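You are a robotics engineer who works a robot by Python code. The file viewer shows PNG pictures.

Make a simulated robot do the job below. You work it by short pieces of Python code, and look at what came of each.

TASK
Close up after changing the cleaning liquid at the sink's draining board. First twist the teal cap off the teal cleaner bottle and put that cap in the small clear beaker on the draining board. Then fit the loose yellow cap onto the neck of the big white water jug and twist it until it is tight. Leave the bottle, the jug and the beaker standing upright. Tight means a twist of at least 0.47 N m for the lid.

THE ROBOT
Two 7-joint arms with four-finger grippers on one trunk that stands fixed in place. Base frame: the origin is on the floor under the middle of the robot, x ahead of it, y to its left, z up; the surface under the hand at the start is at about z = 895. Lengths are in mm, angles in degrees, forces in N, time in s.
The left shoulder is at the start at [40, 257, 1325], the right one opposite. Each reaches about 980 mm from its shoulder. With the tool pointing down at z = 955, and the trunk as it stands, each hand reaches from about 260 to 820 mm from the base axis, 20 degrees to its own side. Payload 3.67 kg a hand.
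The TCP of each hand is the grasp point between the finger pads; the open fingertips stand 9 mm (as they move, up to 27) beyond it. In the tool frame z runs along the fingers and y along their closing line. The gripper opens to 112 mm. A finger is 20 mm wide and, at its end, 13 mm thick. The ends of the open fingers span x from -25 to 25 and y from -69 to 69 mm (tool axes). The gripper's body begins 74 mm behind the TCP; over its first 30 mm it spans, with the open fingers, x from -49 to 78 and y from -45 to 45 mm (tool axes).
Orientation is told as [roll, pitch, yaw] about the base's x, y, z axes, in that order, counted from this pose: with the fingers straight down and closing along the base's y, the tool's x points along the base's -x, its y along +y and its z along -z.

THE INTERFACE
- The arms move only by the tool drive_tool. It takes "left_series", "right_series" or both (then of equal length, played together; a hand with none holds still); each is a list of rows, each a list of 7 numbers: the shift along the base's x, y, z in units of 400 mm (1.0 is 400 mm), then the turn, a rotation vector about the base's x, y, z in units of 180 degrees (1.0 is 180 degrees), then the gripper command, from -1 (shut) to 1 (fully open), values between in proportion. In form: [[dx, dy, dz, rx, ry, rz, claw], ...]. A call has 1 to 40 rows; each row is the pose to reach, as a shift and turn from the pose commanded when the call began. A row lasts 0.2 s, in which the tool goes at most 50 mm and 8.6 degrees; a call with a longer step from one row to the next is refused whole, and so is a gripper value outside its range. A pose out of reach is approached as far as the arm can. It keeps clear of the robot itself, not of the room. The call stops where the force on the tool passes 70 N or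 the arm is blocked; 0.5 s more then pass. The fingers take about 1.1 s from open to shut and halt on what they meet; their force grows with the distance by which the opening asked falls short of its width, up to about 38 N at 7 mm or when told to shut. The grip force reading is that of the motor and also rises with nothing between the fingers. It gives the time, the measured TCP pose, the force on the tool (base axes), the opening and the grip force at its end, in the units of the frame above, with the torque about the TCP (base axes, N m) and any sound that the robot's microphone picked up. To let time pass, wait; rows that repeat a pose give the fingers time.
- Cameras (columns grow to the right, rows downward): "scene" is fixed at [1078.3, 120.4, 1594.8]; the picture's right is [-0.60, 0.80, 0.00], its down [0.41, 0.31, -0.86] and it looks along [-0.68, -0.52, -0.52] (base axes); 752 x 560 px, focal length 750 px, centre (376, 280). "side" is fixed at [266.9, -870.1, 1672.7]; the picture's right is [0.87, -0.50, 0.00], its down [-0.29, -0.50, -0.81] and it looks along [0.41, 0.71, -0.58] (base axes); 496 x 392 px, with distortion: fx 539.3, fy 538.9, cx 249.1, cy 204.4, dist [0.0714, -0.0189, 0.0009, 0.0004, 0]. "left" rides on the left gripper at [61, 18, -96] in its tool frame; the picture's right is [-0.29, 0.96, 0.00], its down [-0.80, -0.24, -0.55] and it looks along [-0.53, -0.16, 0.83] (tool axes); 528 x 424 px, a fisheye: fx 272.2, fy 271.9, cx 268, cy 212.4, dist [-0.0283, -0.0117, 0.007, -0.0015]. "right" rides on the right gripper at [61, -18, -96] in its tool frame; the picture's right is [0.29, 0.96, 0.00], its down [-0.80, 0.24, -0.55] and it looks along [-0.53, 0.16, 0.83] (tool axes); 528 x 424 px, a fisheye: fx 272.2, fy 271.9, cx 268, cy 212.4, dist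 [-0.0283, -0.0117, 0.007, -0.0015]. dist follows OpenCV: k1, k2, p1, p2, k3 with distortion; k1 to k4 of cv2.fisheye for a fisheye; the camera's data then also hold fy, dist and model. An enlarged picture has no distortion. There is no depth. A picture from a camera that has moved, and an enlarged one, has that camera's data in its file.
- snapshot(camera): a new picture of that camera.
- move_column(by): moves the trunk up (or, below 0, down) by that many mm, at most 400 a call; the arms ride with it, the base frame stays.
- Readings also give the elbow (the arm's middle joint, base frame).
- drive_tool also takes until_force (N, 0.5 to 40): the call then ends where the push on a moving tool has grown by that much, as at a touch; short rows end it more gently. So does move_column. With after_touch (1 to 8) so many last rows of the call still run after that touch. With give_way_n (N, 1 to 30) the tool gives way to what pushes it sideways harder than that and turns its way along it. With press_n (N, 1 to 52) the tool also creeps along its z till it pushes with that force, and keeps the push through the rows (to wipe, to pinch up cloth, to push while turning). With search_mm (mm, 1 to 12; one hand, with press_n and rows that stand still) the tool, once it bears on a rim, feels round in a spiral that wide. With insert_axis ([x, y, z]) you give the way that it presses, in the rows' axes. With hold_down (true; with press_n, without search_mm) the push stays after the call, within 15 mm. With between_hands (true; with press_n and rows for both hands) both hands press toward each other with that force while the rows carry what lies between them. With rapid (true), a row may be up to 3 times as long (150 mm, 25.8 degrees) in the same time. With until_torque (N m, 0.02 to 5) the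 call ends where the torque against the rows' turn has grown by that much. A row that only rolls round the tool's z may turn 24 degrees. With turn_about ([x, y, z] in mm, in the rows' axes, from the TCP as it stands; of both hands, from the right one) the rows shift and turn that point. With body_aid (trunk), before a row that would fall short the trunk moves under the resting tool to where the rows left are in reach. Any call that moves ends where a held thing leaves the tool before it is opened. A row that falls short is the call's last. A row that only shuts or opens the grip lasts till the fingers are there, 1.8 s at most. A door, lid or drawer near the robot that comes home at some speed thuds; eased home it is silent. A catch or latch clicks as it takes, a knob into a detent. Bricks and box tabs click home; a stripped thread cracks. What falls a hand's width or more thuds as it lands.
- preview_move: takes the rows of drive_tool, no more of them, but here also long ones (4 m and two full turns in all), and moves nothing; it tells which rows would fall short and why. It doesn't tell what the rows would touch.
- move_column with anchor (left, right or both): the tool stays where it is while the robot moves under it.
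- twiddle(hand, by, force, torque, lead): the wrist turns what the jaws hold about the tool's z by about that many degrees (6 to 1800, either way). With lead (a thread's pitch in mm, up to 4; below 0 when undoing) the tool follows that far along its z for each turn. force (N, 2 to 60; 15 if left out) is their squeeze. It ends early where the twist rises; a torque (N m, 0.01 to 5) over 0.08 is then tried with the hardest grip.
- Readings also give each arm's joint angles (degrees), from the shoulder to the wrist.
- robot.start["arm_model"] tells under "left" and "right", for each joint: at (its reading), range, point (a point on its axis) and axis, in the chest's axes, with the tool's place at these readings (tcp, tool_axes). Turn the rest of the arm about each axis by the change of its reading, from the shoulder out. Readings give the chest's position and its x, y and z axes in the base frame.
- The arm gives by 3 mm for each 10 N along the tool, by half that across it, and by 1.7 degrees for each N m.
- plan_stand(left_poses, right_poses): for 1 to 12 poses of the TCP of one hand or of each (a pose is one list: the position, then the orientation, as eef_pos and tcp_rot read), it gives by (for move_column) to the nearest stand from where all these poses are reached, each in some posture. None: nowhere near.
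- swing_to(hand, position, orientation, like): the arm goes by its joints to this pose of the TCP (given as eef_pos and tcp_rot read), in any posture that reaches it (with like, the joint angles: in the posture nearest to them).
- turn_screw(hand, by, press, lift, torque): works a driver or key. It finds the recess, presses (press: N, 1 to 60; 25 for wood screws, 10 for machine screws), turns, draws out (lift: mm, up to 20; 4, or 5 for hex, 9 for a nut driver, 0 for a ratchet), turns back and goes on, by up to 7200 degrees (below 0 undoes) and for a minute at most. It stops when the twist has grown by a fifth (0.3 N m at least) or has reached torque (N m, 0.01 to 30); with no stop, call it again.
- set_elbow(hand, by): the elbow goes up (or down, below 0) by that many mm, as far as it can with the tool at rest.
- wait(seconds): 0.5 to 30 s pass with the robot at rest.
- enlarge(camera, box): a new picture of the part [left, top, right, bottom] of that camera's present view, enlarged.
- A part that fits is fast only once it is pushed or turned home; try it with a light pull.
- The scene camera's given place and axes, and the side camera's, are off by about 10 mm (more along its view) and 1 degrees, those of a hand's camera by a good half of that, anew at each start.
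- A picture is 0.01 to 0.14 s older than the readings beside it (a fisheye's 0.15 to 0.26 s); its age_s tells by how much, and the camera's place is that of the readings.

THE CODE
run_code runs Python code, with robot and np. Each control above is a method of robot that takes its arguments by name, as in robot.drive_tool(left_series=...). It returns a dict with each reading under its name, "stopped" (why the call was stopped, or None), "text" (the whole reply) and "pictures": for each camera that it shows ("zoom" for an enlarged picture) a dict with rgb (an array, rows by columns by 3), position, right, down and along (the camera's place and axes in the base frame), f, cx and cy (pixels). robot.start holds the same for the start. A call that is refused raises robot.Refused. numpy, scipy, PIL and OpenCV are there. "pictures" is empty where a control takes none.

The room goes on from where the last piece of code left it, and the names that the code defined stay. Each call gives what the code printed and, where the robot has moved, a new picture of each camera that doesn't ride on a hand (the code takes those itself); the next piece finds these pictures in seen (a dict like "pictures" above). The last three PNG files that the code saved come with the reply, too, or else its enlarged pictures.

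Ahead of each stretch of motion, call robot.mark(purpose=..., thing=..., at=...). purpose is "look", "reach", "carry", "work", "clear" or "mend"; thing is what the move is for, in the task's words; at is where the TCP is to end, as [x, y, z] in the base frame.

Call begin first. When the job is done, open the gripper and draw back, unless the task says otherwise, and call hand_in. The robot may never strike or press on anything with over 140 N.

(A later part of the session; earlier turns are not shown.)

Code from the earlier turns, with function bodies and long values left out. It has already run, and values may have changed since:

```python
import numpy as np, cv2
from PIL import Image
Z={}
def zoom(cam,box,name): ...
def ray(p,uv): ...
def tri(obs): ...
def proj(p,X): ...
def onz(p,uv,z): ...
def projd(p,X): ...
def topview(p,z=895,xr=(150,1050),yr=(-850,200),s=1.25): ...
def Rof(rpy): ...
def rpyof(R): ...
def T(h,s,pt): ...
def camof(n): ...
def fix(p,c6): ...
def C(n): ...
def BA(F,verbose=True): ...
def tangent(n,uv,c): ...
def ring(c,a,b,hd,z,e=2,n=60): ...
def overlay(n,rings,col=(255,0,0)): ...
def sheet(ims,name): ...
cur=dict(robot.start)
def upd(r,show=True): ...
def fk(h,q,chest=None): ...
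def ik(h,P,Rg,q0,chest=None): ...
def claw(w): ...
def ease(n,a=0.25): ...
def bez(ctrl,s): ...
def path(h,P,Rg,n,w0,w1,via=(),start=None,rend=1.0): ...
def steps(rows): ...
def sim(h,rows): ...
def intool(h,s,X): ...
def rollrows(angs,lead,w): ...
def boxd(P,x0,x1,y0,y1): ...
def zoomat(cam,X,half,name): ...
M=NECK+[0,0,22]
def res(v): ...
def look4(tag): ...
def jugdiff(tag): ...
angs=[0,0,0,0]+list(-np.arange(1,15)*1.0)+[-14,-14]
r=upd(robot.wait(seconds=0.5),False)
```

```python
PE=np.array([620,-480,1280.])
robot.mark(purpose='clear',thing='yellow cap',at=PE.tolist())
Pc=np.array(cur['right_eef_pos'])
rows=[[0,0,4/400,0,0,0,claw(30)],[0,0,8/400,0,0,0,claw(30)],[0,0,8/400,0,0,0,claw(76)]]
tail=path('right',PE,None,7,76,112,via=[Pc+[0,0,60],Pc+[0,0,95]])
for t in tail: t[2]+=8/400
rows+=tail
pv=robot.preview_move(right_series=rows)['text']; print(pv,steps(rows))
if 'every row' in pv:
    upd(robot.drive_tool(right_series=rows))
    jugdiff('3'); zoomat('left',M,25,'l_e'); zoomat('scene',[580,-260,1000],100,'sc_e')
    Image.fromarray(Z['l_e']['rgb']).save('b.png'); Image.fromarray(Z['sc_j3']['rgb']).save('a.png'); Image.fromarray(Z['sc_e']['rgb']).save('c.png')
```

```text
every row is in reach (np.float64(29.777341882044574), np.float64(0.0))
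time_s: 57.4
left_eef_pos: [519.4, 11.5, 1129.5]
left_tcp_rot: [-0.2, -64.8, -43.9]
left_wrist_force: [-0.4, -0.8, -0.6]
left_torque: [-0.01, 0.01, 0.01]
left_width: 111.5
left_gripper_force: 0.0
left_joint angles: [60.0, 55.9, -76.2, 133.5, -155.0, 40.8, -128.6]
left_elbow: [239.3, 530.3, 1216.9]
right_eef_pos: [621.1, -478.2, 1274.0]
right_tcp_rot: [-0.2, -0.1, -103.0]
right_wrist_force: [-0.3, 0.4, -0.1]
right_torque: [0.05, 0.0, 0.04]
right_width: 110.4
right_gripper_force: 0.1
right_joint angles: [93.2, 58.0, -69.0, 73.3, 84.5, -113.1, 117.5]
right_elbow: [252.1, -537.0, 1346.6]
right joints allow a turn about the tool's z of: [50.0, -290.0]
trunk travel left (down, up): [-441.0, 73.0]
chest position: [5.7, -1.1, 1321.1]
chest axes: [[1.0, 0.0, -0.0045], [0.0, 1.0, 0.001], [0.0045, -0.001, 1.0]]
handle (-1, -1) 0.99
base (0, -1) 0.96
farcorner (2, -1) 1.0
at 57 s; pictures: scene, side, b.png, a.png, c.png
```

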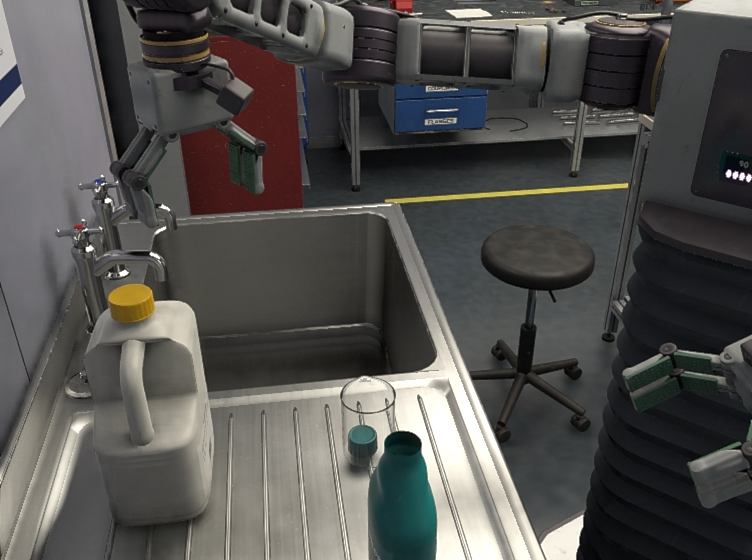

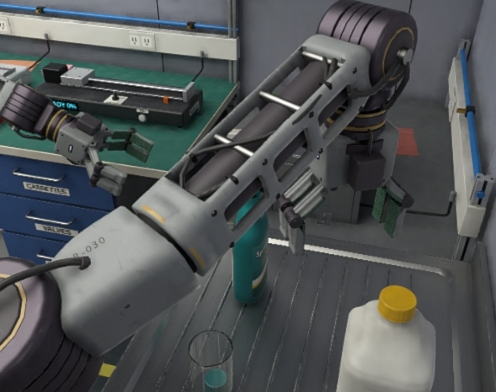

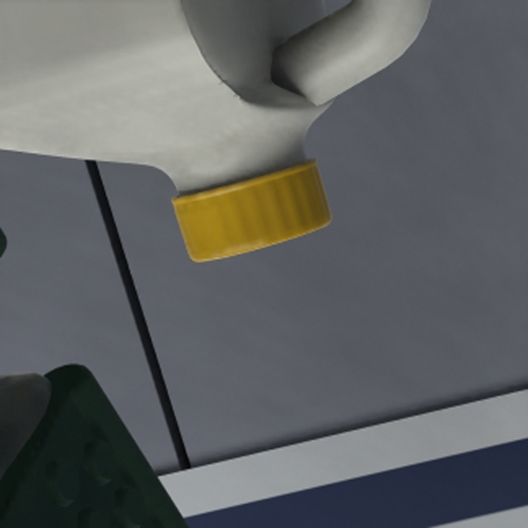

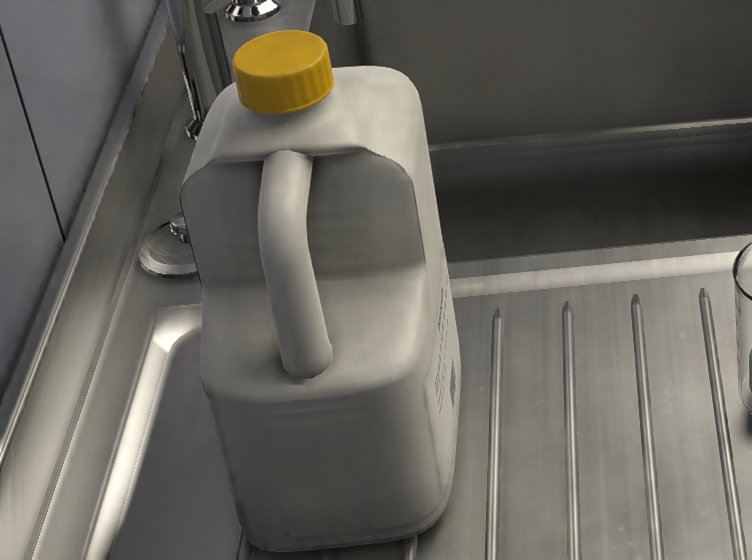

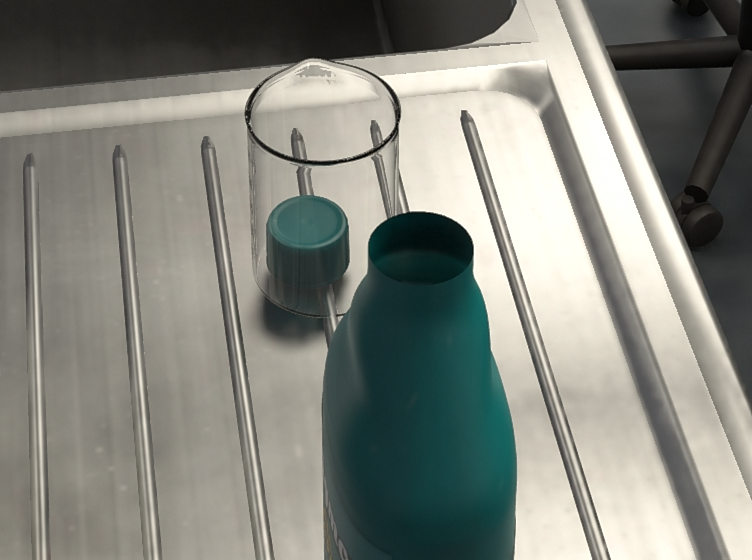

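Request:
hand_in()

```text
Handed in.
```

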